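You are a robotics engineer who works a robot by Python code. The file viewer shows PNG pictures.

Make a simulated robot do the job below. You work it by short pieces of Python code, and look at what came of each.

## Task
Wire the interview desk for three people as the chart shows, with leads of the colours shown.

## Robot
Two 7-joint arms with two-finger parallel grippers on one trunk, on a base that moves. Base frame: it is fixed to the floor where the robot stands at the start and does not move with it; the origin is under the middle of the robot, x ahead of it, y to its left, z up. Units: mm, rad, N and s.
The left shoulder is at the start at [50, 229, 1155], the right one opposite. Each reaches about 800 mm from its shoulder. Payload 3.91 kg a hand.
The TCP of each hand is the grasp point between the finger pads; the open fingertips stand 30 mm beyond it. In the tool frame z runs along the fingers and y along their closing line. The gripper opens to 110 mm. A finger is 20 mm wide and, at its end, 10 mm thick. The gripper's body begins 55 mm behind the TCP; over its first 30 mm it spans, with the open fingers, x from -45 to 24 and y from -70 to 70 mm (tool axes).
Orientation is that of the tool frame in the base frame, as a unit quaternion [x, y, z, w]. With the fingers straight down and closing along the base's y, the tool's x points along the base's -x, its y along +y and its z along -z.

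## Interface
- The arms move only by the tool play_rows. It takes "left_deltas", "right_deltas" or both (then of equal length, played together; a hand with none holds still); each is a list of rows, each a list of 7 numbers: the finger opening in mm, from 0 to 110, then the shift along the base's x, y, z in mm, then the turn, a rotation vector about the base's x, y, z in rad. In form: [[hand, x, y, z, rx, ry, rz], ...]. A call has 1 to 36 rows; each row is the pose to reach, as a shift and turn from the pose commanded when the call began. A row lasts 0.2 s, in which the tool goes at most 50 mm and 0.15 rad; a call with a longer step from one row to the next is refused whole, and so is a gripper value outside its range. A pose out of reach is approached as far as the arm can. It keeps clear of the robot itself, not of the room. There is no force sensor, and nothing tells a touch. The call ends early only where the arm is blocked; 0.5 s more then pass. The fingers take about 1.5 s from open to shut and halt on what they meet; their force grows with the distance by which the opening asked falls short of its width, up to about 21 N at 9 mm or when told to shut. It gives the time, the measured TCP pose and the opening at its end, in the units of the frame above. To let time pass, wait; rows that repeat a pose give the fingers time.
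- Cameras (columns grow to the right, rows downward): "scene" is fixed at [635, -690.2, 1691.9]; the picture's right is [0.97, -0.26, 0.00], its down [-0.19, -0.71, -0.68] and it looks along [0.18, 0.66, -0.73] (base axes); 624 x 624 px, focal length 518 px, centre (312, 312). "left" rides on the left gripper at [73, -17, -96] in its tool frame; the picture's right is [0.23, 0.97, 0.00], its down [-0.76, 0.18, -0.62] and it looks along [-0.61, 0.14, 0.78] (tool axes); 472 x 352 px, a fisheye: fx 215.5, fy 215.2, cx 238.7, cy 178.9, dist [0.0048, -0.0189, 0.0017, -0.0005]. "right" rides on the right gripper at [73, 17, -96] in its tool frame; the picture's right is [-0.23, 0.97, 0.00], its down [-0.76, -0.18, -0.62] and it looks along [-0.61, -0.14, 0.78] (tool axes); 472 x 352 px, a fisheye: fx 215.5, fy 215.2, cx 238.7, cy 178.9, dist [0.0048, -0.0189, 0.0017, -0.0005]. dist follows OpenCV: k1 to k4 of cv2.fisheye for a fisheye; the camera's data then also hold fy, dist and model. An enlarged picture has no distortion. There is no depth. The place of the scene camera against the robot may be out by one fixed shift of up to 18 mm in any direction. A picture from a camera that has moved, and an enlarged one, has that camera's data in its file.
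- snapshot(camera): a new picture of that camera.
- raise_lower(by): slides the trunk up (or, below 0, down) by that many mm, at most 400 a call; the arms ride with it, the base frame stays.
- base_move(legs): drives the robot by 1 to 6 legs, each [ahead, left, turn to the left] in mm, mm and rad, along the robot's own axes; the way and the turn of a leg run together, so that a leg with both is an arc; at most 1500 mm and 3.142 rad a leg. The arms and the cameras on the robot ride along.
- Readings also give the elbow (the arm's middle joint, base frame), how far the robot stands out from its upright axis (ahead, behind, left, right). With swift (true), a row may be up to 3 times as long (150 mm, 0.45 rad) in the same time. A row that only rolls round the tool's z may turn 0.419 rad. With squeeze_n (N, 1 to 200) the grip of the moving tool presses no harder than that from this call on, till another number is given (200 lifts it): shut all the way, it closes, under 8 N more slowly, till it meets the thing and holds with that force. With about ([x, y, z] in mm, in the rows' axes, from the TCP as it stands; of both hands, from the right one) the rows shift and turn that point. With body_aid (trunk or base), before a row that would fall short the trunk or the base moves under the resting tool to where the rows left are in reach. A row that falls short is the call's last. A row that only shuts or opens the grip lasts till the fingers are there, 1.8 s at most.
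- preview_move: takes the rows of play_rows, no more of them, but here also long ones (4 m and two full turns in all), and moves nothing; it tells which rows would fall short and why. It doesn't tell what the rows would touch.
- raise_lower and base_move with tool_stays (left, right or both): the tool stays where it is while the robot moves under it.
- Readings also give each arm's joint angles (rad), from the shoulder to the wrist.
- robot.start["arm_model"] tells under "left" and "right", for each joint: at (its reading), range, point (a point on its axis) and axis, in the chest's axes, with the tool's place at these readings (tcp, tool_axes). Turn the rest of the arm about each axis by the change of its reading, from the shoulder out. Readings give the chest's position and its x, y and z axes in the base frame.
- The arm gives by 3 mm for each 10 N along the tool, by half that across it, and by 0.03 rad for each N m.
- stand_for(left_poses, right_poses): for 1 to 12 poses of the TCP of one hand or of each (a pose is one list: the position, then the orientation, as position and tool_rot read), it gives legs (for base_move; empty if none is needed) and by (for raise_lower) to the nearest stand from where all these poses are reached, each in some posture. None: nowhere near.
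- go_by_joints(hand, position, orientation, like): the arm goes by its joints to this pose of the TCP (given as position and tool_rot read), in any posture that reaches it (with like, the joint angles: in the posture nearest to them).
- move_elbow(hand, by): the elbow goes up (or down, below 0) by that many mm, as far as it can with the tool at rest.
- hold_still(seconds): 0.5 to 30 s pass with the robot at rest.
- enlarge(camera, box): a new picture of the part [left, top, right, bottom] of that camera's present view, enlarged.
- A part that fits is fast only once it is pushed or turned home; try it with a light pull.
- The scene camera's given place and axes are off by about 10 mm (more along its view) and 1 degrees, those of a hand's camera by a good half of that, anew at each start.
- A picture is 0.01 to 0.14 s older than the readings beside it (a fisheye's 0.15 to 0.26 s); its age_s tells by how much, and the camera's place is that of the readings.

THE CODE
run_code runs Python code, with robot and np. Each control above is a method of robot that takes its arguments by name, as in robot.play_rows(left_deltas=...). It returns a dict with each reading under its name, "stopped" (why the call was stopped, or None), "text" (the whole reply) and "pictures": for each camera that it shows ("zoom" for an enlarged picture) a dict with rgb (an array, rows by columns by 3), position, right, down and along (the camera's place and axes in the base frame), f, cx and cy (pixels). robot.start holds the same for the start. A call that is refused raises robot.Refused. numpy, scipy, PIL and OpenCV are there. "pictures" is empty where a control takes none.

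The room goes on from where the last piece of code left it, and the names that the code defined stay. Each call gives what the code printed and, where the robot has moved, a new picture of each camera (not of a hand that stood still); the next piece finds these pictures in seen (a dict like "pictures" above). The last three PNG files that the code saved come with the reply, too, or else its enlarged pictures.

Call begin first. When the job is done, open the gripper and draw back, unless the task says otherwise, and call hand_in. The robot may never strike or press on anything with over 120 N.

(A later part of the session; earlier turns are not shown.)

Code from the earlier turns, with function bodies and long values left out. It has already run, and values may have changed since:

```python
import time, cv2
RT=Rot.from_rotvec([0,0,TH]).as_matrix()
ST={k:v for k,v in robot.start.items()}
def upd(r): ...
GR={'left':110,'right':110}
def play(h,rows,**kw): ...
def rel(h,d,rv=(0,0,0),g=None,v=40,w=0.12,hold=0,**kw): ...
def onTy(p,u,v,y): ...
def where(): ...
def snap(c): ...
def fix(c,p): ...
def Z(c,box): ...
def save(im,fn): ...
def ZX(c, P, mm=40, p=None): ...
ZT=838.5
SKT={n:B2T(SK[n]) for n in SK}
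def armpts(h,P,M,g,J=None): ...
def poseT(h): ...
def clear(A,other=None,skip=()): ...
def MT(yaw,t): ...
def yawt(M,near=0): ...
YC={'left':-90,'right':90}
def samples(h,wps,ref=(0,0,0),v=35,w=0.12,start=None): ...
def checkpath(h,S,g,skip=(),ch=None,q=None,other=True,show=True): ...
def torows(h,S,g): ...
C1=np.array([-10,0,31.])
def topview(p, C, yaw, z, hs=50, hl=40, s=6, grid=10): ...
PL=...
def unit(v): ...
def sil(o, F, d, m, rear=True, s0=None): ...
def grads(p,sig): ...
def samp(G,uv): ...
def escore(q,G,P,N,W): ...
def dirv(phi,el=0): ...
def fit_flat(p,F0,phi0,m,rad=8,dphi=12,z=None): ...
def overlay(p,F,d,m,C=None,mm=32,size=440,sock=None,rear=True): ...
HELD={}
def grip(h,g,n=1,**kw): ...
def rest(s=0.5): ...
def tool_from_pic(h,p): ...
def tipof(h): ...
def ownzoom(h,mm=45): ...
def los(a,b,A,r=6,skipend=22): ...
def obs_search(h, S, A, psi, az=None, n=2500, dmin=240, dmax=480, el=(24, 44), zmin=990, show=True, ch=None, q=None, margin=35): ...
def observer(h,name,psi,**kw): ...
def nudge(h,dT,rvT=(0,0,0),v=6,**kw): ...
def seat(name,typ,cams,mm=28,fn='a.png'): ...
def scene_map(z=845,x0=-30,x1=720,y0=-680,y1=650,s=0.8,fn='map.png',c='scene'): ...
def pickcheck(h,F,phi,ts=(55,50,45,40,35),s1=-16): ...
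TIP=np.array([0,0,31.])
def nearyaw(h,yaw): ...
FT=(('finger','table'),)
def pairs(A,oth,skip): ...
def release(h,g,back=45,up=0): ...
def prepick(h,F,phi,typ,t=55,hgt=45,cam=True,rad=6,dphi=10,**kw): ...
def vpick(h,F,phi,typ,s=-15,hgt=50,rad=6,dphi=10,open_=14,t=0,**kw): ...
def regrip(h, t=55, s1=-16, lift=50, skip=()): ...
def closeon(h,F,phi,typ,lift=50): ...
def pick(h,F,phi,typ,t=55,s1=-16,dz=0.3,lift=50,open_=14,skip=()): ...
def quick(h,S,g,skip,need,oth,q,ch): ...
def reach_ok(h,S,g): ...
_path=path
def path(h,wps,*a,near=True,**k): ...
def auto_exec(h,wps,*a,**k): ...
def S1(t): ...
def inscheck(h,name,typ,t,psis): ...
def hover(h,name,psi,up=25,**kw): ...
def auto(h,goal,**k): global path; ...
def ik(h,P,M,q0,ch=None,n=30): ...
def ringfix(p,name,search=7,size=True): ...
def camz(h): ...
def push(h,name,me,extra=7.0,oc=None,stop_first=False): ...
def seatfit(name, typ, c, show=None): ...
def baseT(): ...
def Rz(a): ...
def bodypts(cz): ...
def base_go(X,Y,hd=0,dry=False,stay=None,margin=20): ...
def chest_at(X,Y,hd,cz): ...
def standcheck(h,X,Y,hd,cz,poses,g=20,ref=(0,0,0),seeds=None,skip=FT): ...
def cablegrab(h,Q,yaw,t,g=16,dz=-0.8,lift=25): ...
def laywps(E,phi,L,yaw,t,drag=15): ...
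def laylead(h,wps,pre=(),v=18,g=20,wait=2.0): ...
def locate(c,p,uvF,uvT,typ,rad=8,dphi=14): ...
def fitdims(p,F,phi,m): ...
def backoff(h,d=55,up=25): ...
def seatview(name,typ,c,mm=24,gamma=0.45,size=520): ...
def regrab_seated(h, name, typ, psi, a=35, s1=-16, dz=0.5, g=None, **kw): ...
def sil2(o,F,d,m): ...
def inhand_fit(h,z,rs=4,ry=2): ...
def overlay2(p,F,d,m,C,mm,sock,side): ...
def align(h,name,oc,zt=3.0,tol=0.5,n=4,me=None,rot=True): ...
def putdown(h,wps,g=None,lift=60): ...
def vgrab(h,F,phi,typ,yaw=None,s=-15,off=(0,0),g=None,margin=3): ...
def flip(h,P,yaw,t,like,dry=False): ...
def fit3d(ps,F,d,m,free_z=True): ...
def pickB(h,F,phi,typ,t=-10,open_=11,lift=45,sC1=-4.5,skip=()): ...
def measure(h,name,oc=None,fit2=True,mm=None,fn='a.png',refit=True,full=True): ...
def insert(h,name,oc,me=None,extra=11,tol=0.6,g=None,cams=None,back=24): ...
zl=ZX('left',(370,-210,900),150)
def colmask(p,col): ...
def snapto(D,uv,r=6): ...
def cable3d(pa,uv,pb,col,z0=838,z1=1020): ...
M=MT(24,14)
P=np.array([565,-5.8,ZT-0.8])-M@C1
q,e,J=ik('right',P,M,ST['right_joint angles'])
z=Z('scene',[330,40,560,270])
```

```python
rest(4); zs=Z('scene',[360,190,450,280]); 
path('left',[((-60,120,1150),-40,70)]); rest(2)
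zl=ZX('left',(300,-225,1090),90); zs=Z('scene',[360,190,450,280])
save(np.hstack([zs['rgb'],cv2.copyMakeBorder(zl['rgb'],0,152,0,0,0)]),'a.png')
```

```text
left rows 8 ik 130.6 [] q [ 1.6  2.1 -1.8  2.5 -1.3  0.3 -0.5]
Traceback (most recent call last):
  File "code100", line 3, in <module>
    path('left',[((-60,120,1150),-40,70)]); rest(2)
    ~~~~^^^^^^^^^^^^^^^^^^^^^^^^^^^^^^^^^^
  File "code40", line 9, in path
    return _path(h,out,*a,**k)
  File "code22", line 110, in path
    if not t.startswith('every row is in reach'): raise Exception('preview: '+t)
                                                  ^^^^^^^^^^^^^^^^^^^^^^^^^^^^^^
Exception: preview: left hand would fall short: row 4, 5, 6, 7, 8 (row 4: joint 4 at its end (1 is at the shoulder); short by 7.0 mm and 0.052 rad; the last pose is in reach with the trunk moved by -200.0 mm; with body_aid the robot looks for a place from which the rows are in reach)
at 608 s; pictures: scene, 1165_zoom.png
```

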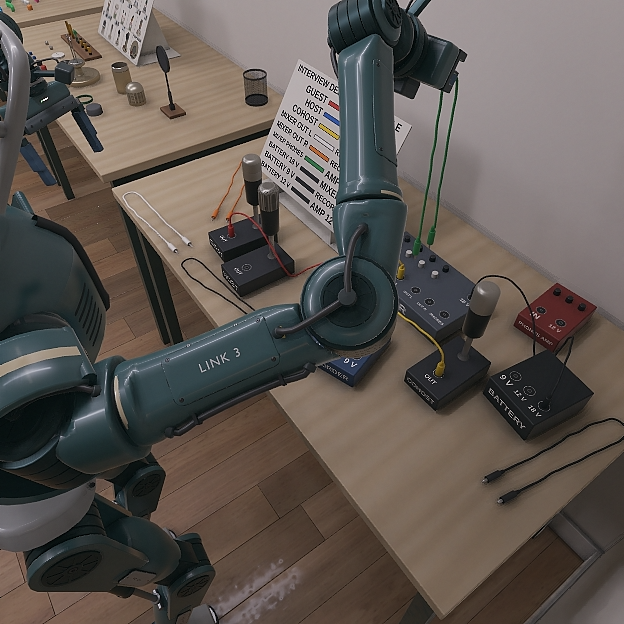

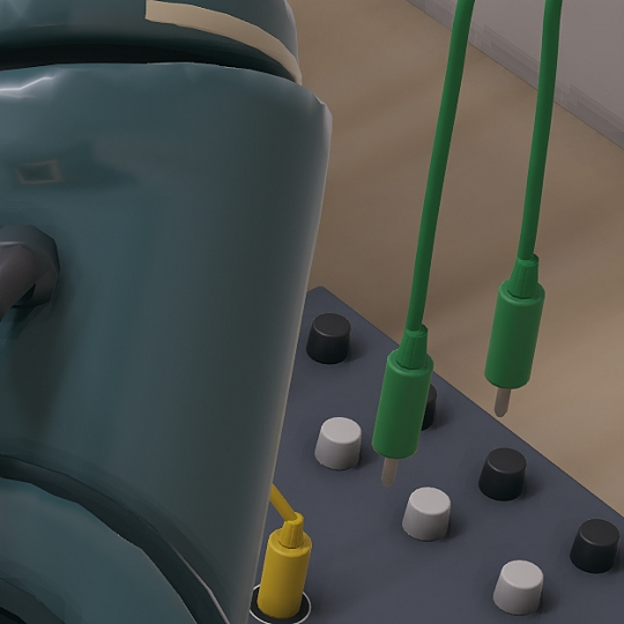

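```python
def smooth(h,wps,ref=C1,v=20,w=0.1,skip=(),margin=10):
    y,_=yawt(poseT(h)[1],YC[h]); out=[]
    for wp in wps:
        if wp[1] is not None: y=wp[1]+360*np.round((y-wp[1])/360); wp=(wp[0],y,*wp[2:])
        out.append(wp)
    while True:
        S=samples(h,out,ref,v,w)
        if len(S)<=30: break
        v*=1.1;w*=1.1
    ws,_,_=checkpath(h,S,GR[h],skip)
    if ws[0][0]<margin: raise Exception('clearance %s'%ws[:2])
    R_=np.array(torows(h,S,GR[h]))[:,1:]; R_=np.vstack([np.zeros((5,6)),R_,np.repeat(R_[-1:],5,0)]); k=np.array([.8,1,1,1,1,.8]);k/=k.sum()
    R_=np.stack([np.convolve(R_[:,j],k,'valid') for j in range(6)],1); rows=[[float(GR[h]),*map(float,r_)] for r_ in R_]
    t=robot.preview_move(**{h+'_deltas':rows})['text']
    if not t.startswith('every row is in reach'): raise Exception('preview: '+t)
    return play(h,rows)
P,M=poseT('right'); G0=P+M@C1; print(G0,onTy(zs,389,487,G0[1]),onTy(zs,502,417,G0[1]))
wps=laywps((28,-228),-53,328,(20,35),45)
print(wps[0])
smooth('right',[((190,-330,1340),15,55),wps[0]]); rest(15)
ims=[]
for i in range(4):
    ims.append(cv2.resize(ZX('scene',(wps[0][0][0],wps[0][0][1],920),110)['rgb'],(312,312))); 
save(np.hstack(ims),'a.png')
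```

```text
[ 301.46 -222.08 1384.16] [ 317.37 -222.08 1049.78] [ 358.14 -222.08 1054.43]
(array([ 234.42, -501.93, 1206.5 ]), np.int64(20), 45)
right rows 21 ik 0.1 [] q [ 1.7  1.2 -1.3  1.5 -1.5  1.1 -0. ]
at 634 s; pictures: scene, right, a.png
```

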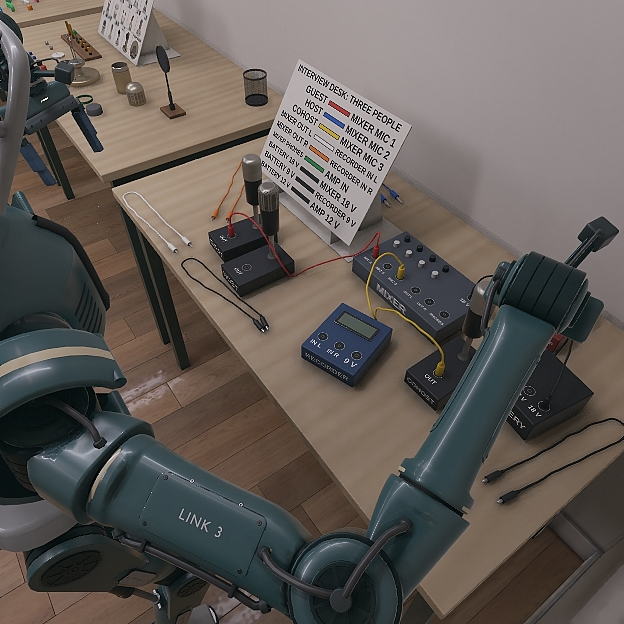

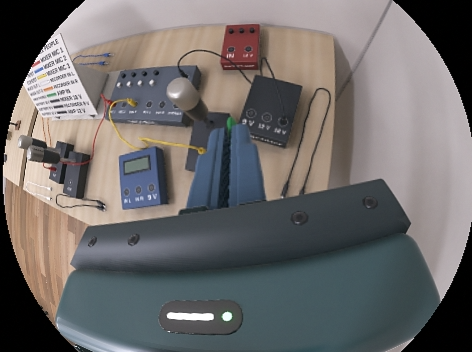

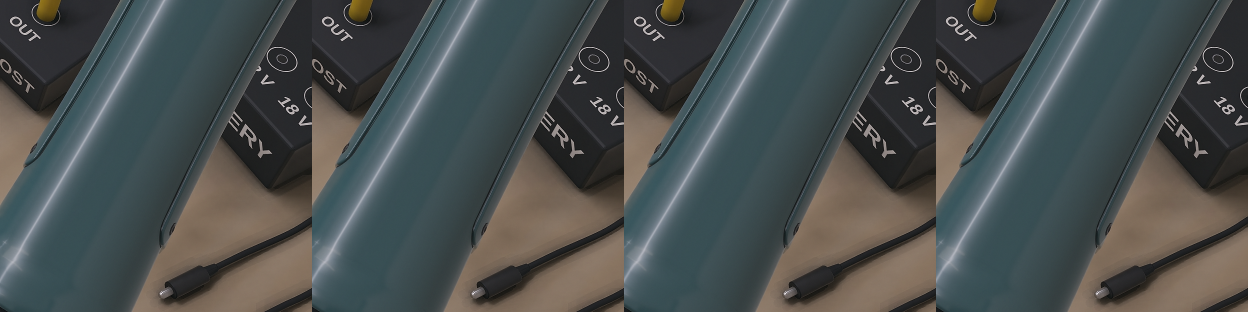

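```python
auto('left',((60,-130,1080),-62,62)); rest(3)
ims=[]
for i in range(3):
    zl=ZX('left',(234,-502,900),110); ims.append(zl['rgb']); 
save(np.hstack(ims),'a.png')
```

```text
plan [([15, 117, 1181], -61, 53), ([60, -130, 1080], -62, 62)]
left rows 14 ik 0.1 [] q [ 1.1  0.8 -1.4  2.2 -2.3  0.6  0.5]
at 640 s; pictures: scene, left, a.png
```

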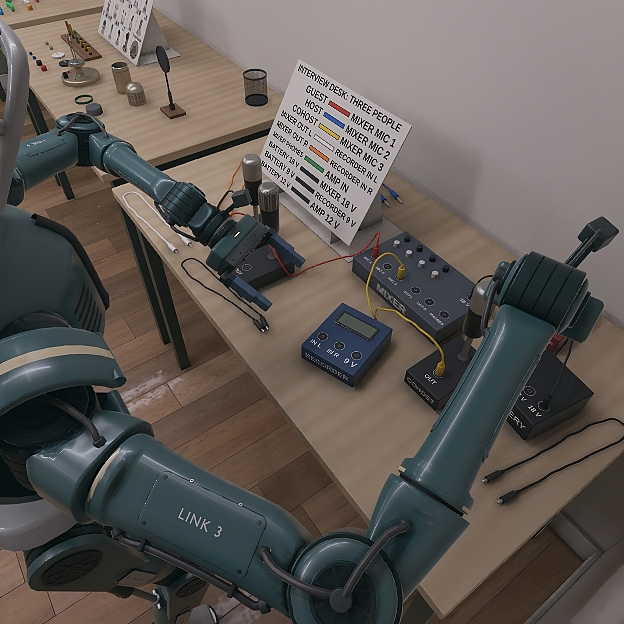

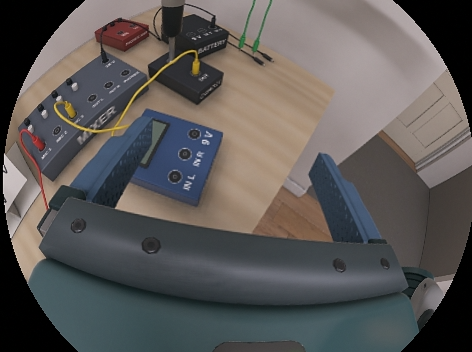

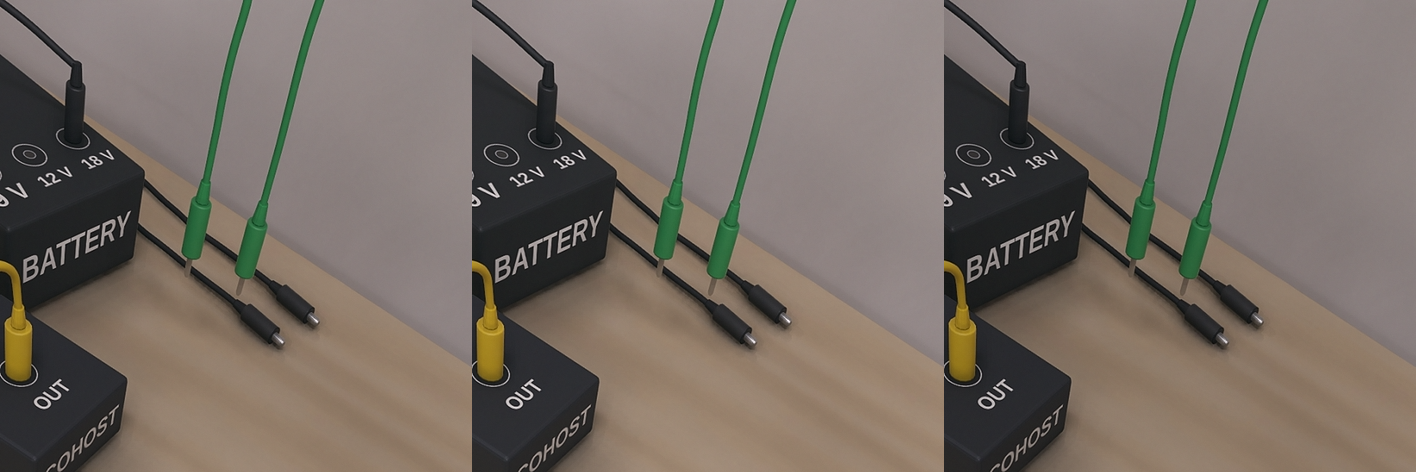

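```python
auto('left',((30,130,1190),-60,40))
path('right',wps[1:],ref=C1,v=14,skip=FT,margin=3); grip('right',20,2); rel('right',(0,0,50),v=15)
auto('right',((150,-420,1050),-20,30),g=34); rest()
pr=fix('right',snap('right')); zs=ZX('right',(190,-470,845),90)
save(topview(zs,(190,-470),0,844.5,80,80,s=4,grid=20),'a.png'); where()
```

```text
plan [([30, 130, 1190], -60, 40)]
left rows 9 ik 0.1 [] q [ 1.7  1.4 -1.4  2.1 -1.2  1.1 -0.4]
right rows 41 ik 0.3 [] q [ 0.1  0.7 -0.8  2.1 -2.9  0.9  0.4]
plan [([150, -420, 1050], -20, 30)]
right rows 9 ik 0.1 [] q [ 0.9  0.9 -0.8  1.9 -2.4  1.6  1.1]
left T [  32.6  129.9 1187.9] z [ 0.32 -0.56 -0.76] x [ 0.38 -0.66  0.64] g 110.1 elb [-263.  413. 1262.] q [ 1.74  1.45 -1.45  2.14 -1.17  1.13 -0.36]
right T [ 150.4 -423.8 1050.8] z [ 0.47 -0.17 -0.87] x [ 0.82 -0.3   0.49] g 34.2 elb [-155. -567. 1101.] q [ 0.76  0.8  -0.61  1.91 -2.47  1.72  0.96]
base T [-368. -121.] hd -0.1 chest z 1250.2 t 656.4
at 656 s; pictures: scene, right, left, a.png
```

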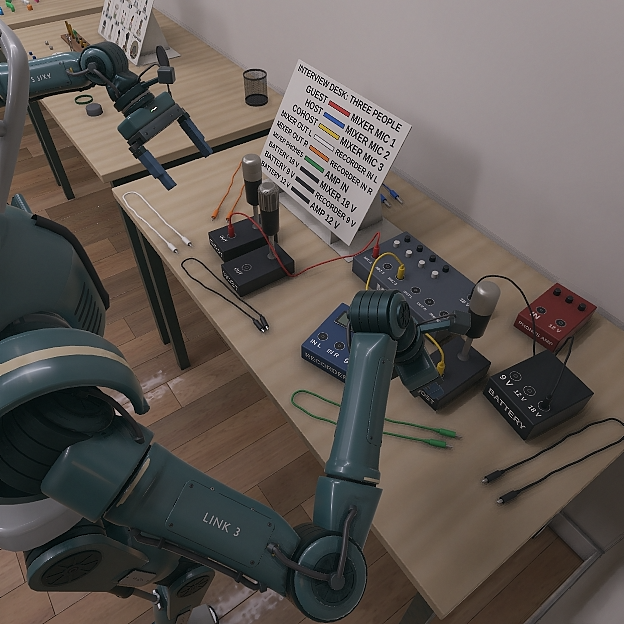

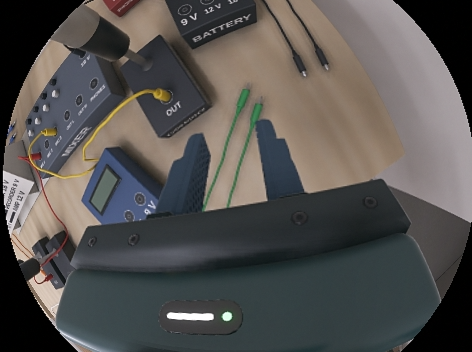

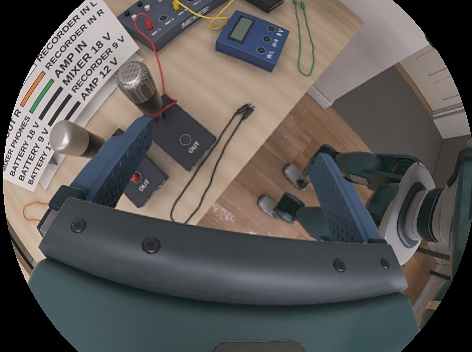

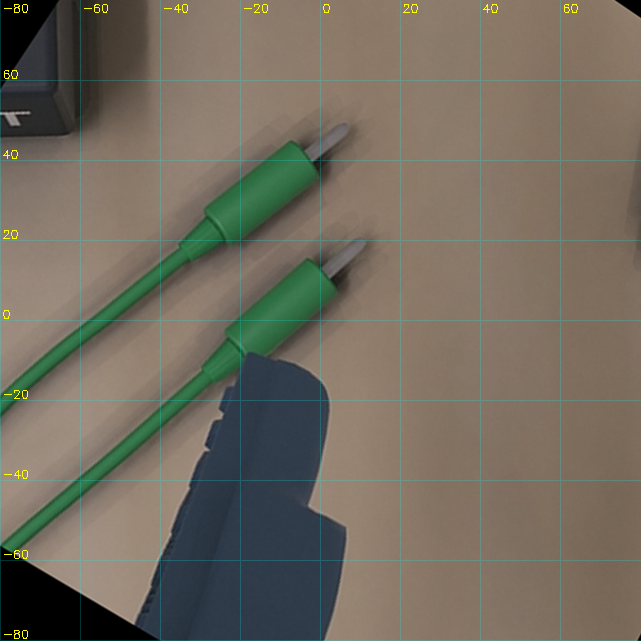

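```python
PL['mini'].update(R=5.5,L=28,r=1.75,Lp=13)
zz=ZX('right',(215,-462,845),50)
GA,gA,s_=fit_flat(zz,(230.5,-466),-52,PL['mini'],rad=4); m,GA,gA,s_=fitdims(zz,GA,gA,PL['mini']); print(m,GA,gA,s_)
GB_,gB,s_=fit_flat(zz,(201,-470.5),-49,PL['mini'],rad=4); print(fitdims(zz,GB_,gB,PL['mini']))
save(overlay(zz,GA,dirv(gA),m,mm=36),'a.png')
pickcheck('left',GA,gA,(55,50,45)); inscheck('left','PHONES','mini',50,(125,140))
auto('right',((-90,-440,960),0,10),g=30)
base_go(-260,-160,0); where()
```

```text
{'R': 5.65, 'L': 28.2, 'r': 1.75, 'Lp': 13.6} [ 230.4  -466.05  844.15] -52.245390957593486 1.26
({'R': 5.65, 'L': 28.0, 'r': 1.75, 'Lp': 13.6}, array([ 201.25, -470.49,  844.15]), -49.175553136707876, 1.2)
55 [(10, 'body', 'cobase'), (13, 'finger', 'cobase'), (22, 'body', 'table')]
50 [(8, 'body', 'cobase'), (13, 'finger', 'cobase'), (29, 'body', 'table')]
45 [(7, 'body', 'cobase'), (12, 'finger', 'cobase'), (37, 'body', 'table')]
PHONES 125 [(48, 'finger', 'cobase'), (54, 'finger', 'table'), (58, 'body', 'mixer')]
PHONES 140 [(47, 'finger', 'cobase'), (51, 'cam', 'rec'), (54, 'body', 'comic')]
plan [([-90, -440, 960], 0, 10)]
right rows 8 ik 0.2 [] q [ 0.2  1.6 -0.7  2.5 -2.1  1.2  1. ]
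base way [(26, ('rightupper', 'wallR')), (28, ('rightfore', 'wallR')), (76, ('leftfinger', 'hostmic'))]
base [-259.9 -157.9    0.1]
left T [ 140.1   92.9 1187.3] z [ 0.33 -0.55 -0.76] x [ 0.38 -0.66  0.64] g 110.1 elb [-158.  375. 1262.] q [ 1.74  1.45 -1.45  2.14 -1.17  1.13 -0.36]
right T [  21.1 -474.2  962.1] z [ 0.18 -0.   -0.98] x [ 0.98 -0.    0.18] g 30.1 elb [-195. -697. 1234.] q [-0.02  1.55 -0.44  2.47 -2.11  1.21  1.  ]
base T [-260. -158.] hd 0.1 chest z 1250.8 t 660.0
at 660 s; pictures: scene, right, left, a.png
```

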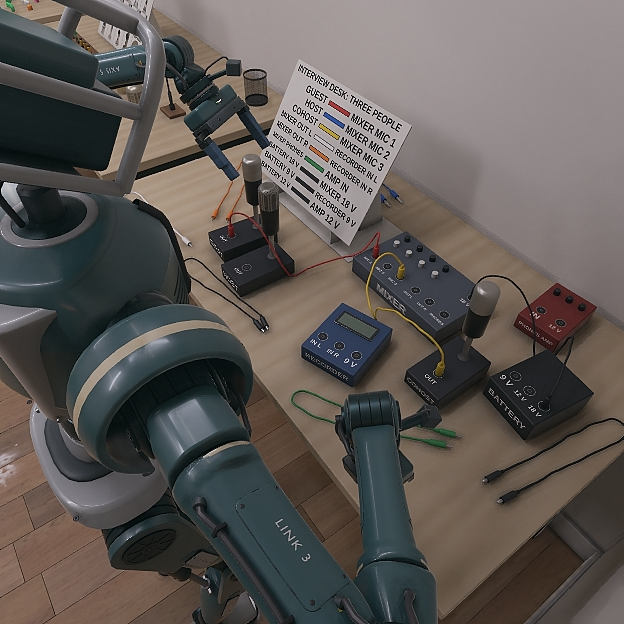

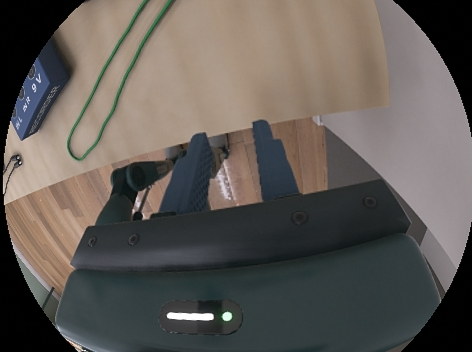

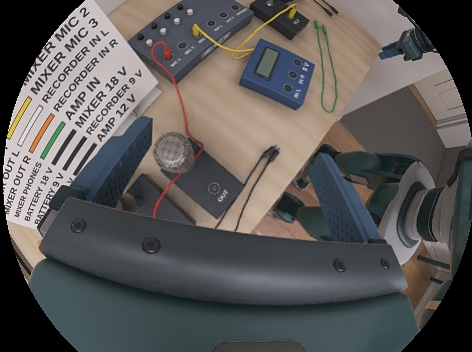

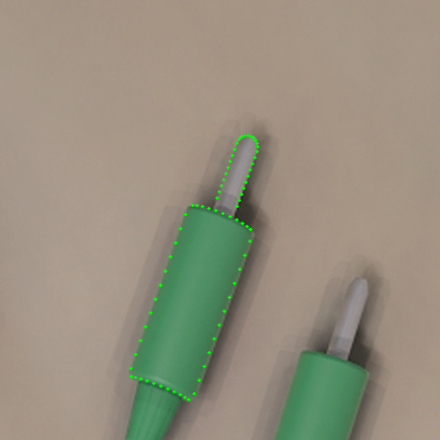

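```python
PL['mini'].update(R=5.65,L=28.1,r=1.75,Lp=13.7)
r=upd(robot.move_elbow(hand='right',by=-120)); where()
path('right',[((-60,-500,900),None,0)],margin=15); where()
F,phi=prepick('left',GA,gA,'mini',t=50,box=((50,-400,950),(250,50,1200)))
```

```text
left T [ 138.9   93.8 1187.8] z [ 0.33 -0.56 -0.76] x [ 0.38 -0.66  0.64] g 110.1 elb [-157.  376. 1261.] q [ 1.74  1.45 -1.45  2.14 -1.17  1.13 -0.36]
right T [  20.9 -474.4  962.4] z [ 0.18 -0.   -0.98] x [ 0.98 -0.    0.18] g 30.1 elb [-240. -667. 1115.] q [-0.36  1.11  0.07  2.47 -2.21  1.58  0.75]
base T [-259. -160.] hd 0.1 chest z 1251.0 t 661.5
right rows 4 ik 0.1 [] q [-0.8  1.   0.3  2.4 -2.3  1.5  0.6]
left T [ 138.9   93.8 1187.5] z [ 0.33 -0.56 -0.76] x [ 0.38 -0.66  0.64] g 110.1 elb [-157.  376. 1261.] q [ 1.74  1.45 -1.45  2.14 -1.17  1.13 -0.36]
right T [ -57.1 -501.5  900. ] z [ 0.  0. -1.] x [ 1. -0.  0.] g 30.1 elb [-314. -656. 1127.] q [-0.82  1.01  0.27  2.44 -2.28  1.48  0.59]
base T [-259. -160.] hd 0.1 chest z 1250.9 t 662.7
plan [([122, -194, 1029], -55, 50), ([222, -455, 884], -52, 50)]
left rows 19 ik 0.3 [(20, 'finger', 'cobase', 17)] q [ 1.  -0.3 -1.6  0.9 -2.6  0.6  0.8]
plug [ 233.  -467.6  844.2] -51.4 1.22
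50 [(7, 'body', 'cobase'), (12, 'finger', 'cobase'), (29, 'body', 'table')]
at 667 s; pictures: scene, right, left, a.png
```

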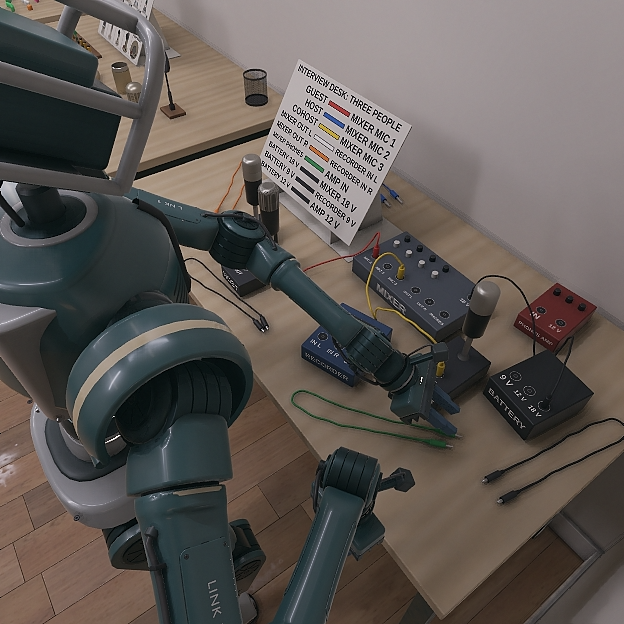

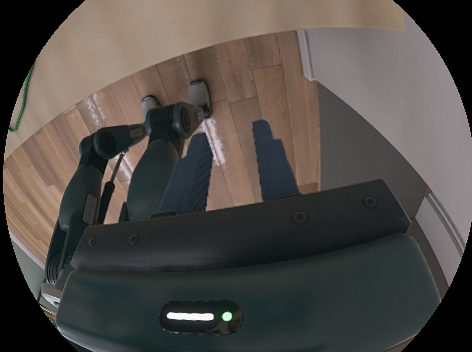

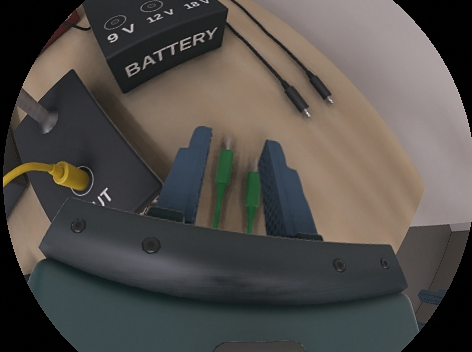

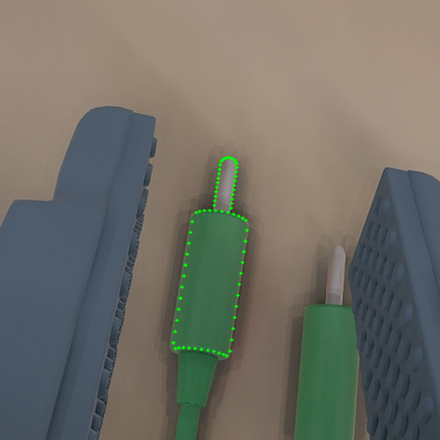

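```python
def pick(h,F,phi,typ,t=55,s1=None,dz=0.3,lift=50,open_=12,skip=(),off=0,dyaw=0,margin=3):
    m=PL[typ]; s1=S1(t) if s1 is None else s1; yaw=nearyaw(h,phi+dyaw); lat=dirv(phi+90)*off; Q=F+s1*dirv(phi)+lat; g=2*m['R']+open_; sk=FT+tuple(skip)
    path(h,[((Q[0],Q[1],ZT+30),yaw,t),((Q[0],Q[1],ZT+16),yaw,t)],g=g,ref=C1,v=12,skip=sk,margin=margin); rest()
    z=ZX(h,F,45); P,M=tool_from_pic(h,z); F2,ph2,s_=fit_flat(z,F,phi,m,rad=4,dphi=4)
    if s_<0.65: save(overlay(z,F2,dirv(ph2),m),'a.png'); raise Exception('poor fit %.2f'%s_)
    e=F2+s1*dirv(ph2)+lat-(P+M@C1); zc=((P+M@C1)[2]+(poseT(h)[0]+poseT(h)[1]@C1)[2])/2; print('correct',e[:2].round(1),'score',s_)
    rel(h,RT@np.array([e[0],e[1],-2]),v=6); rel(h,(0,0,ZT+dz-zc+2),v=5)
    closeon(h,F2,ph2,typ,lift)
pick('left',F,phi,'mini',t=50,open_=6,off=1.0)
hover('left','PHONES',130,up=13,pre=[((200,-400,1000),None,35),((260,-240,1040),-140,-5),((370,-245,990),-225,-40)])
where(); me=measure('left','PHONES','scene')
```

```text
left rows 4 ik 0.0 [(15, 'body', 'cobase', 3), (19, 'finger', 'cobase', 2)] q [ 1.  -0.4 -1.8  0.8 -2.6  0.5  0.9]
  now [(15, 'body', 'cobase'), (16, 'finger', 'cobase')]
correct [-5.3 -1. ] score 1.11
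fit [ 233.  -466.4  844.2] -50.7 0.95
width 10.0 10.0 refit ([0.05, -0.1, -0.03], 1.11) F [ 3.4 -0.8 42.1] d [ 0.64 -0.    0.77]
[('ik j[7] mid', 85), ('ik j[7] end', 39), (('finger', 'comic'), 19), (('fore', 'hostmic'), 4), ('ik j[5] mid', 2)]
Traceback (most recent call last):
  File "code106", line 11, in <module>
    hover('left','PHONES',130,up=13,pre=[((200,-400,1000),None,35),((260,-240,1040),-140,-5),((370,-245,990),-225,-40)])
    ~~~~~^^^^^^^^^^^^^^^^^^^^^^^^^^^^^^^^^^^^^^^^^^^^^^^^^^^^^^^^^^^^^^^^^^^^^^^^^^^^^^^^^^^^^^^^^^^^^^^^^^^^^^^^^^^^^^^
  File "code44", line 4, in hover
    auto(h,(S+[0,0,up],psi,-a),ref=tipof(h),post=[(S+[0,0,-PL[H['typ']]['Lp']-8],psi,-a)],v=kw.pop('v',28),**kw); rest()
    ~~~~^^^^^^^^^^^^^^^^^^^^^^^^^^^^^^^^^^^^^^^^^^^^^^^^^^^^^^^^^^^^^^^^^^^^^^^^^^^^^^^^^^^^^^^^^^^^^^^^^^^^^^^^
  File "code37", line 54, in auto
    raise Exception('no plan (%.0f s)'%(time.time()-T0))
Exception: no plan (74 s)
at 675 s; pictures: scene, left, b.png
```

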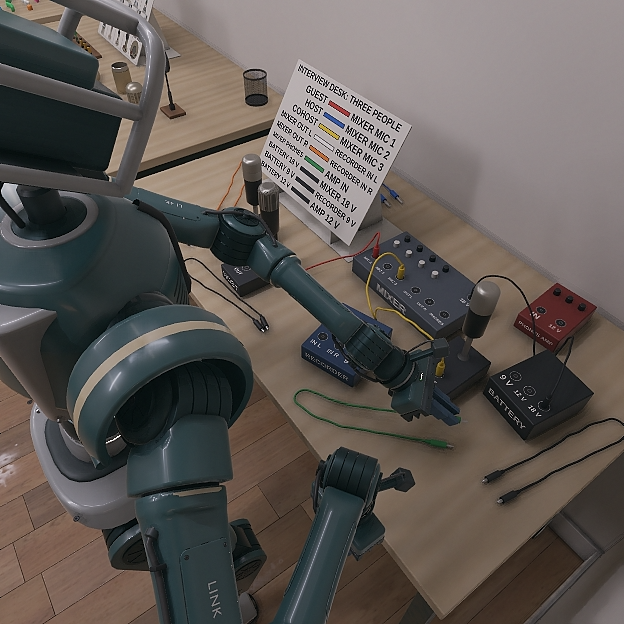

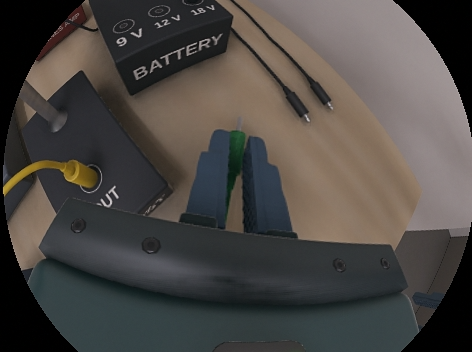

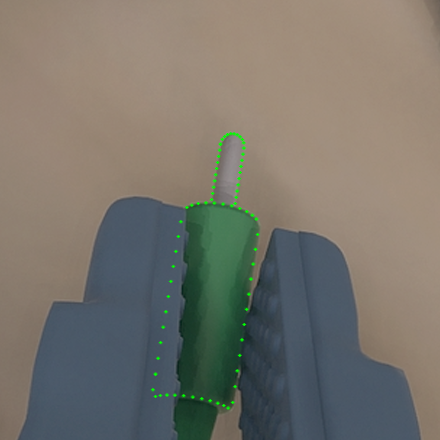

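```python
S=SKT['PHONES']; T=tipof('left'); a_=np.degrees(np.arctan2(HELD['left']['d'][0],HELD['left']['d'][2])); print(a_,ST['left_joint angles'])
for psi in(130,145,160):
    for wps in ([((200,-400,1000),-51,35),((250,-240,1040),-140,-5),((370,-245,990),psi-360,-a_),(S+[0,0,13],psi-360,-a_)],
                [((200,-400,1000),-51,20),((230,-260,1040),40,0),((370,-245,990),psi,-a_),(S+[0,0,13],psi,-a_)],
                [((200,-400,1000),-51,65),((260,-280,1040),-120,60),((300,-240,1040),-200,-10),((370,-245,990),psi-360,-a_),(S+[0,0,13],psi-360,-a_)]):
        print(psi,end=' '); checkpath('left',samples('left',wps,T,30,0.12),12)
```

```text
40.07172741695143 [1.093, -0.316, -1.7, 0.984, -2.608, 0.637, 0.86]
130 left rows 40 ik 60.7 [(31, 'finger', 'mixer', 39)] q [ 1.4 -0.  -1.8  0.8 -1.6  0.6 -3. ]
130 left rows 39 ik 0.3 [(31, 'finger', 'mixer', 38)] q [ 1.6 -0.1 -2.4  0.8 -0.7  0.4  2.8]
130 left rows 44 ik 344.7 [(31, 'finger', 'mixer', 43), (38, 'finger', 'cobase', 0)] q [ 1.7 -0.3 -2.6  0.8 -2.9 -0.3 -0.9]
145 left rows 38 ik 0.1 [(31, 'finger', 'mixer', 37)] q [ 1.4 -0.  -1.9  0.9 -1.9  0.6 -2.6]
145 left rows 41 ik 194.5 [(31, 'finger', 'mixer', 40)] q [ 1.8 -0.3 -2.6  1.  -0.2  0.1  3. ]
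145 left rows 42 ik 344.7 [(31, 'finger', 'mixer', 41), (38, 'finger', 'cobase', 0)] q [ 1.8 -0.4 -2.6  1.  -2.9 -0.2 -0.4]
160 left rows 36 ik 0.1 [(29, 'body', 'comic', 35), (31, 'finger', 'mixer', 35)] q [ 1.4 -0.1 -1.9  0.9 -2.1  0.8 -2.1]
160 left rows 43 ik 340.3 [(29, 'body', 'comic', 42), (31, 'finger', 'mixer', 42)] q [ 2.  -0.4 -2.6  1.1  0.3  0.1  3. ]
160 left rows 42 ik 382.1 [(29, 'body', 'comic', 41), (31, 'finger', 'mixer', 41), (38, 'finger', 'cobase', 0)] q [ 2.  -0.4 -2.6  1.  -2.9 -0.2  0.1]
at 675 s; pictures: none, as the robot has not moved
```

```python
_path('left',[((200,-400,1000),-51,35),((250,-240,1040),-140,-5),((370,-245,990),-219,-a_),(S+[0,0,13],-219,-a_)],ref=T,v=28); rest()
where(); me=measure('left','PHONES','scene')
```

```text
left rows 38 ik 0.2 [(31, 'finger', 'mixer', 37)] q [ 1.4 -0.  -1.9  0.9 -1.8  0.6 -2.7]
left T [ 376.7 -247.2  950.2] z [ 0.5  -0.41 -0.76] x [-0.59  0.49 -0.65] g 10.0 elb [  91.   44. 1174.] q [ 1.35 -0.02 -1.74  0.87 -1.89  0.63 -2.76]
right T [ -56.8 -501.2  900.3] z [ 0.  0. -1.] x [ 1. -0.  0.] g 30.1 elb [-316. -653. 1125.] q [-0.82  1.01  0.28  2.44 -2.28  1.49  0.59]
base T [-259. -160.] hd 0.1 chest z 1249.2 t 684.1
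own ([0.02, -0.02, 0.02], 1.24) ring (90, 10.46) e [ 1.7  4.1 13.6] | side [0.6 0.5 0. ] sc 0.75 ring 90 e [ 2.2  3.8 13.3] axis [-0.2  0.3]
at 684 s; pictures: scene, left, a.png
```

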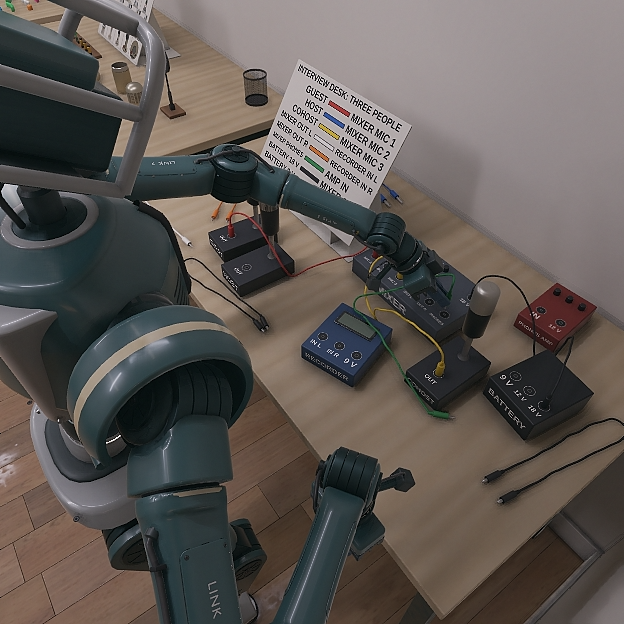

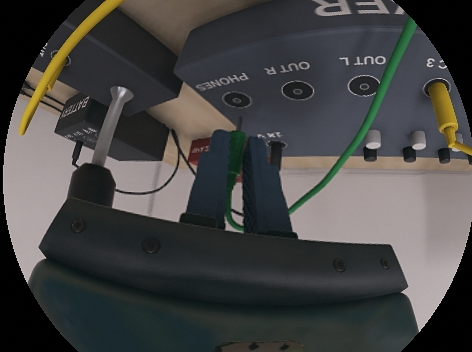

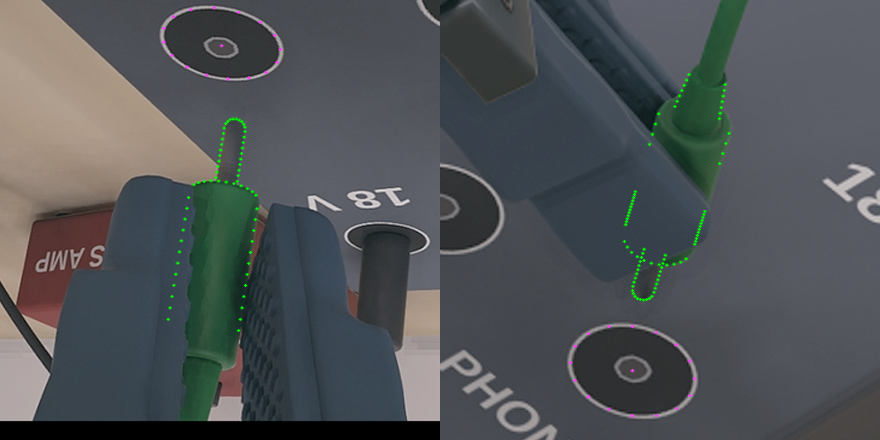

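```python
insert('left','PHONES','scene',me,tol=0.5,back=45)
backoff('left',40,50)
```

```text
own None ring (84, 10.35) e [-0.7  0.2  2.8] | side [0.1 0.1 0.2] sc 0.78 ring 72 e [-0.6  0.2  2.8] axis [-0.2  0.5]
own None ring (85, 10.35) e [-0.6  0.3  2.9] | side [ 0.  -0.   0.1] sc 0.77 ring 72 e [-0.6  0.3  2.9] axis [-0.2  0.5]
own None ring (85, 10.32) e [-0.5  0.4  3.9] | side [-0.1  0.  -0. ] sc 0.78 ring 73 e [-0.6  0.4  3.9] axis [-0.2  0.6]
own None ring (85, 10.31) e [-0.3 -1.3  2.7] | side [-0.   0.   0.1] sc 0.78 ring 70 e [-0.3 -1.3  2.7] axis [-0.2  0.4]
own None ring (85, 10.3) e [ 1.1 -0.8 -6.8] axis [-0.1  0.3]
need 16.4 cmd/travel [(9.7, 9.3), (19.4, 12.2), (21.4, 12.7), (23.4, 13.3), (25.4, 13.4), (27.4, 16.2)]
left elev 30 ring (71, np.float64(10.35))
scene elev 46 ring (72, np.float64(10.22))
left rows 5 ik 0.1 [] q [ 1.6  0.2 -1.8  1.3 -1.9  0.7 -2.5]
at 701 s; pictures: scene, left, a.png, b.png
```

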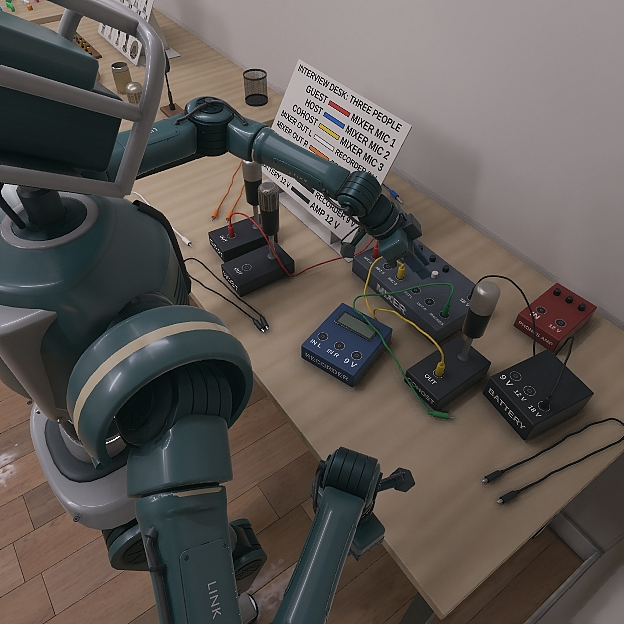

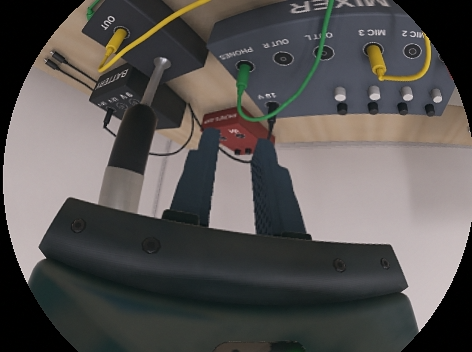

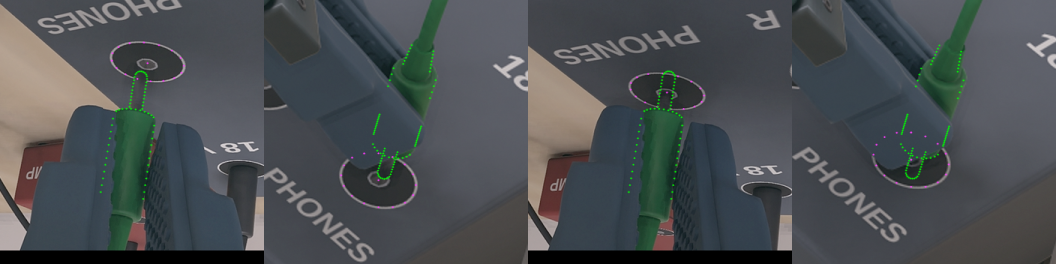

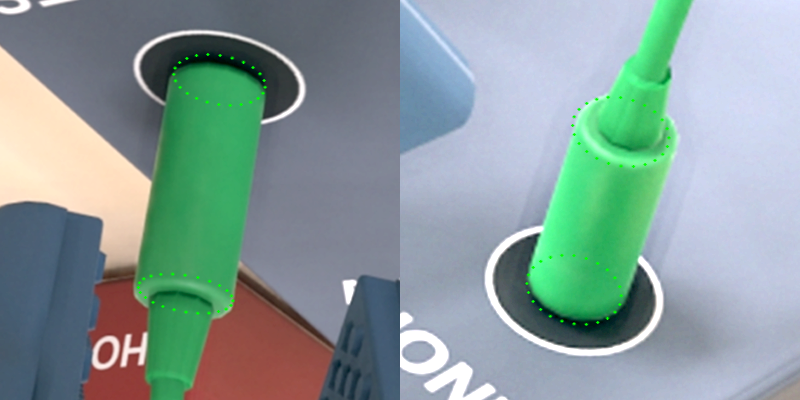

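```python
def repress(h,name,typ,psi,a,oc,press=13,**kw):
    i0=seatview(name,typ,oc,gamma=.9,size=400)
    regrab_seated(h,name,typ,psi,a=a,s1=S1(90-a),**kw); z0=camz(h); tr=[]
    for i in range(3): nudge(h,(0,0,-press/3),v=2); tr.append(round(float(z0-camz(h)),1))
    print('travel',tr); nudge(h,(0,0,press-1.5),v=3); release(h,2*PL[typ]['R']+11,45); rest()
    save(np.hstack([i0,seatview(name,typ,oc,gamma=.9,size=400),seatview(name,typ,h,gamma=.9,size=400)]),'a.png')
repress('left','PHONES','mini',141,40,'scene',margin=15)
```

```text
scene elev 46 ring (72, np.float64(10.22))
plan [([379, -252, 912], -219, -40)]
left rows 3 ik 0.2 [(28, 'finger', 'mixer', 2)] q [ 1.4  0.  -1.9  1.  -1.9  0.6 -2.6]
ring 71 to go [ 15.9 -15.2 -23.4]
width 10.8
travel [1.0, 1.3, 0.7]
scene elev 46 ring (72, np.float64(10.22))
left elev 30 ring (71, np.float64(10.29))
at 713 s; pictures: scene, left, a.png
```

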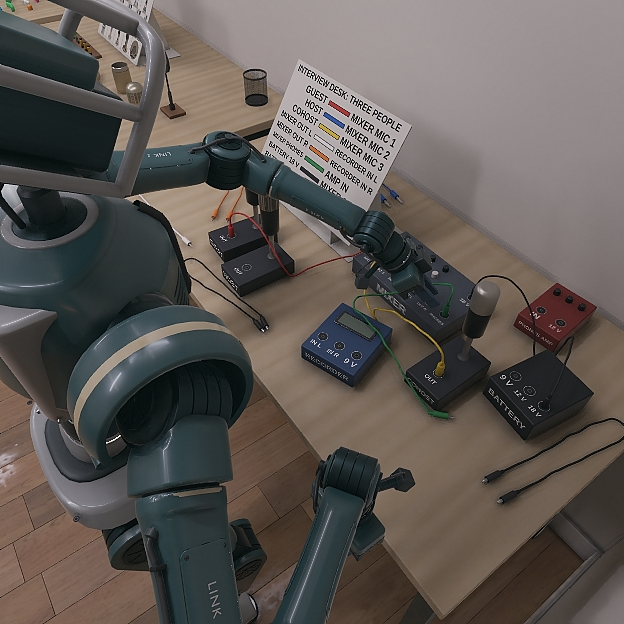

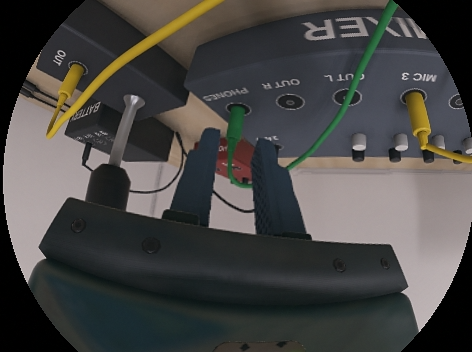

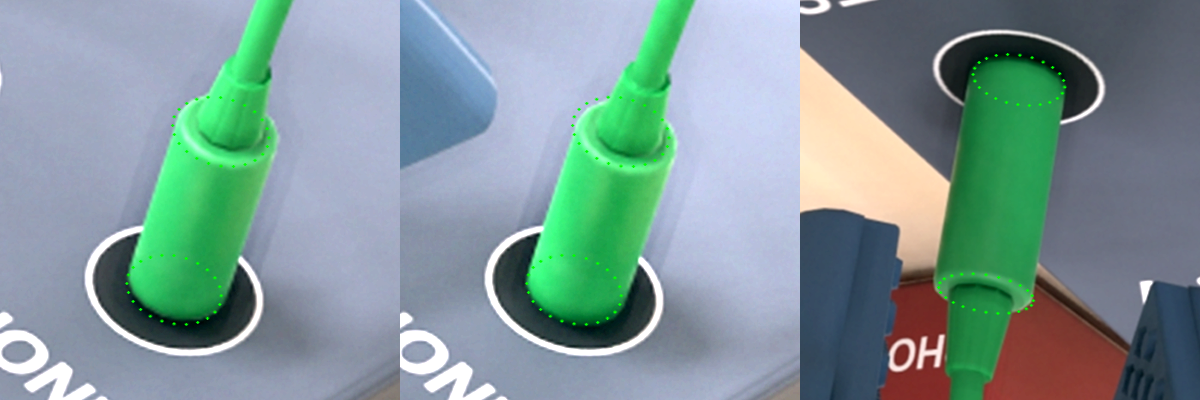

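```python
backoff('left',40,60)
sc=fix('scene',snap('scene'))
F,phi=locate('scene',sc,(444,415),(450,417),'mini',rad=10,dphi=25)
zs=ZX('scene',F,50); save(overlay(zs,F,dirv(phi),PL['mini'],mm=50),'a.png')
for yaw in(phi,phi-15):
  for s in(-14,-8):
    M=MT(yaw,0); Q=F+s*dirv(phi); print(yaw,s,[(round(d,1),k,n) for d,k,n in clear(armpts('left',np.array([Q[0],Q[1],ZT+1.5])-M@TIP,M,20),None,FT)[:2]])
pickcheck('left',F,phi,(55,45))
```

```text
left rows 5 ik 0.1 [] q [ 1.6  0.2 -1.8  1.3 -1.9  0.8 -2.5]
plug [ 246.2 -432.9  844.2] -51.3 1.02
-51.25613998225688 -14 [(-5.0, 'finger', 'cobase'), (39.1, 'body', 'comic')]
-51.25613998225688 -8 [(-0.8, 'finger', 'cobase'), (39.3, 'body', 'comic')]
-66.25613998225688 -14 [(-1.2, 'finger', 'cobase'), (41.9, 'body', 'comic')]
-66.25613998225688 -8 [(3.4, 'finger', 'cobase'), (40.9, 'body', 'comic')]
55 [(-9, 'finger', 'cobase'), (3, 'body', 'cobase'), (22, 'body', 'table')]
45 [(-9, 'finger', 'cobase'), (4, 'body', 'cobase'), (37, 'body', 'table')]
at 715 s; pictures: scene, left, a.png
```

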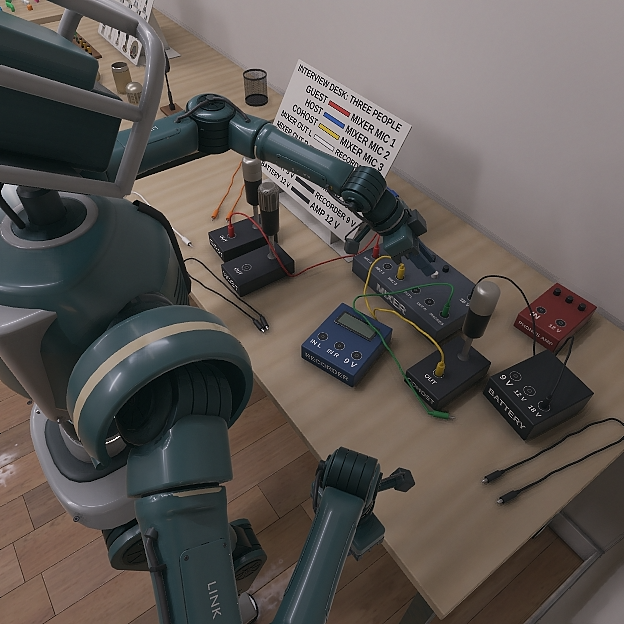

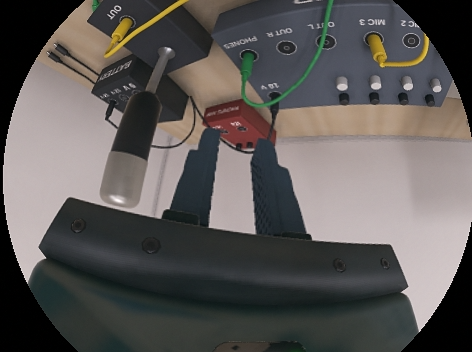

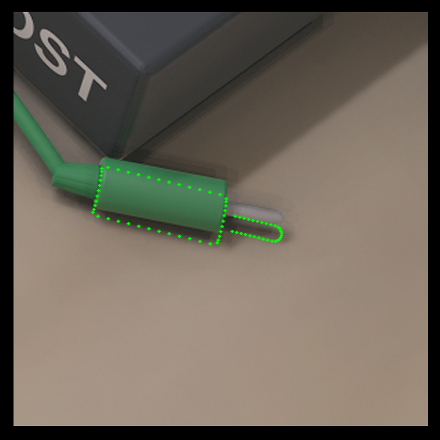

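```python
auto('left',((238,-435,ZT+70),-66,0),g=22,ref=TIP,pre=[((280,-200,1080),None,-20)],box=((100,-420,1000),(270,-200,1150)),post=[((245,-430,ZT+1),-66,0)],margin=25)
rest(); z=ZX('left',F,45); F,phi,s_=fit_flat(z,F,phi,PL['mini'],rad=6,dphi=10); print(F,phi,s_); save(overlay(z,F,dirv(phi),PL['mini'],mm=45),'a.png')
for yaw in(-60,-70):
  for s in(-8,-4):
    M=MT(yaw,0); Q=F+s*dirv(phi); print(yaw,s,[(round(d,1),k,n) for d,k,n in clear(armpts('left',np.array([Q[0],Q[1],ZT+1.5])-M@TIP,M,22),None,FT)[:2]])
where()
```

```text
[('ik j[7] mid', 74), ('ik j[2] mid', 70), (('body', 'comic'), 2), ('ik j[2, 6, 7] mid', 1), ('ik j[2, 3, 5] mid', 1)]
Traceback (most recent call last):
  File "code112", line 2, in <module>
    auto('left',((238,-435,ZT+70),-66,0),g=22,ref=TIP,pre=[((280,-200,1080),None,-20)],box=((100,-420,1000),(270,-200,1150)),post=[((245,-430,ZT+1),-66,0)],margin=25)
    ~~~~^^^^^^^^^^^^^^^^^^^^^^^^^^^^^^^^^^^^^^^^^^^^^^^^^^^^^^^^^^^^^^^^^^^^^^^^^^^^^^^^^^^^^^^^^^^^^^^^^^^^^^^^^^^^^^^^^^^^^^^^^^^^^^^^^^^^^^^^^^^^^^^^^^^^^^^^^^^^^^
  File "code37", line 54, in auto
    raise Exception('no plan (%.0f s)'%(time.time()-T0))
Exception: no plan (22 s)
at 715 s; pictures: none, as the robot has not moved
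```

```python
auto('left',((200,-40,1150),-90,30),g=30,pre=[((300,-170,1100),None,None)])
auto('right',((235,-438,ZT+70),-66,0),g=22,ref=TIP,pre=[((-50,-500,1000),None,None)],box=((60,-540,960),(250,-400,1100)),post=[((245,-430,ZT+1),-66,0)],margin=25,tries=60)
rest(); z=ZX('right',F,45); F,phi,s_=fit_flat(z,F,phi,PL['mini'],rad=6,dphi=10); print(F,phi,s_); save(overlay(z,F,dirv(phi),PL['mini'],mm=45),'a.png')
for yaw in(-60,-70):
  for s in(-8,-4):
    M=MT(yaw,0); Q=F+s*dirv(phi); print(yaw,s,[(round(d,1),k,n) for d,k,n in clear(armpts('right',np.array([Q[0],Q[1],ZT+1.5])-M@TIP,M,22),None,FT)[:2]])
where()
```

```text
plan [([300, -170, 1100], None, None), ([200, -40, 1150], -90, 30)]
left rows 25 ik 0.1 [] q [ 1.7  0.8 -1.6  1.8 -1.1  1.2 -0.7]
[('ik j[4] mid', 60)]
Traceback (most recent call last):
  File "code113", line 3, in <module>
    auto('right',((235,-438,ZT+70),-66,0),g=22,ref=TIP,pre=[((-50,-500,1000),None,None)],box=((60,-540,960),(250,-400,1100)),post=[((245,-430,ZT+1),-66,0)],margin=25,tries=60)
    ~~~~^^^^^^^^^^^^^^^^^^^^^^^^^^^^^^^^^^^^^^^^^^^^^^^^^^^^^^^^^^^^^^^^^^^^^^^^^^^^^^^^^^^^^^^^^^^^^^^^^^^^^^^^^^^^^^^^^^^^^^^^^^^^^^^^^^^^^^^^^^^^^^^^^^^^^^^^^^^^^^^^^^^^^^^
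  File "code37", line 54, in auto
    raise Exception('no plan (%.0f s)'%(time.time()-T0))
Exception: no plan (2 s)
at 720 s; pictures: scene, left
```

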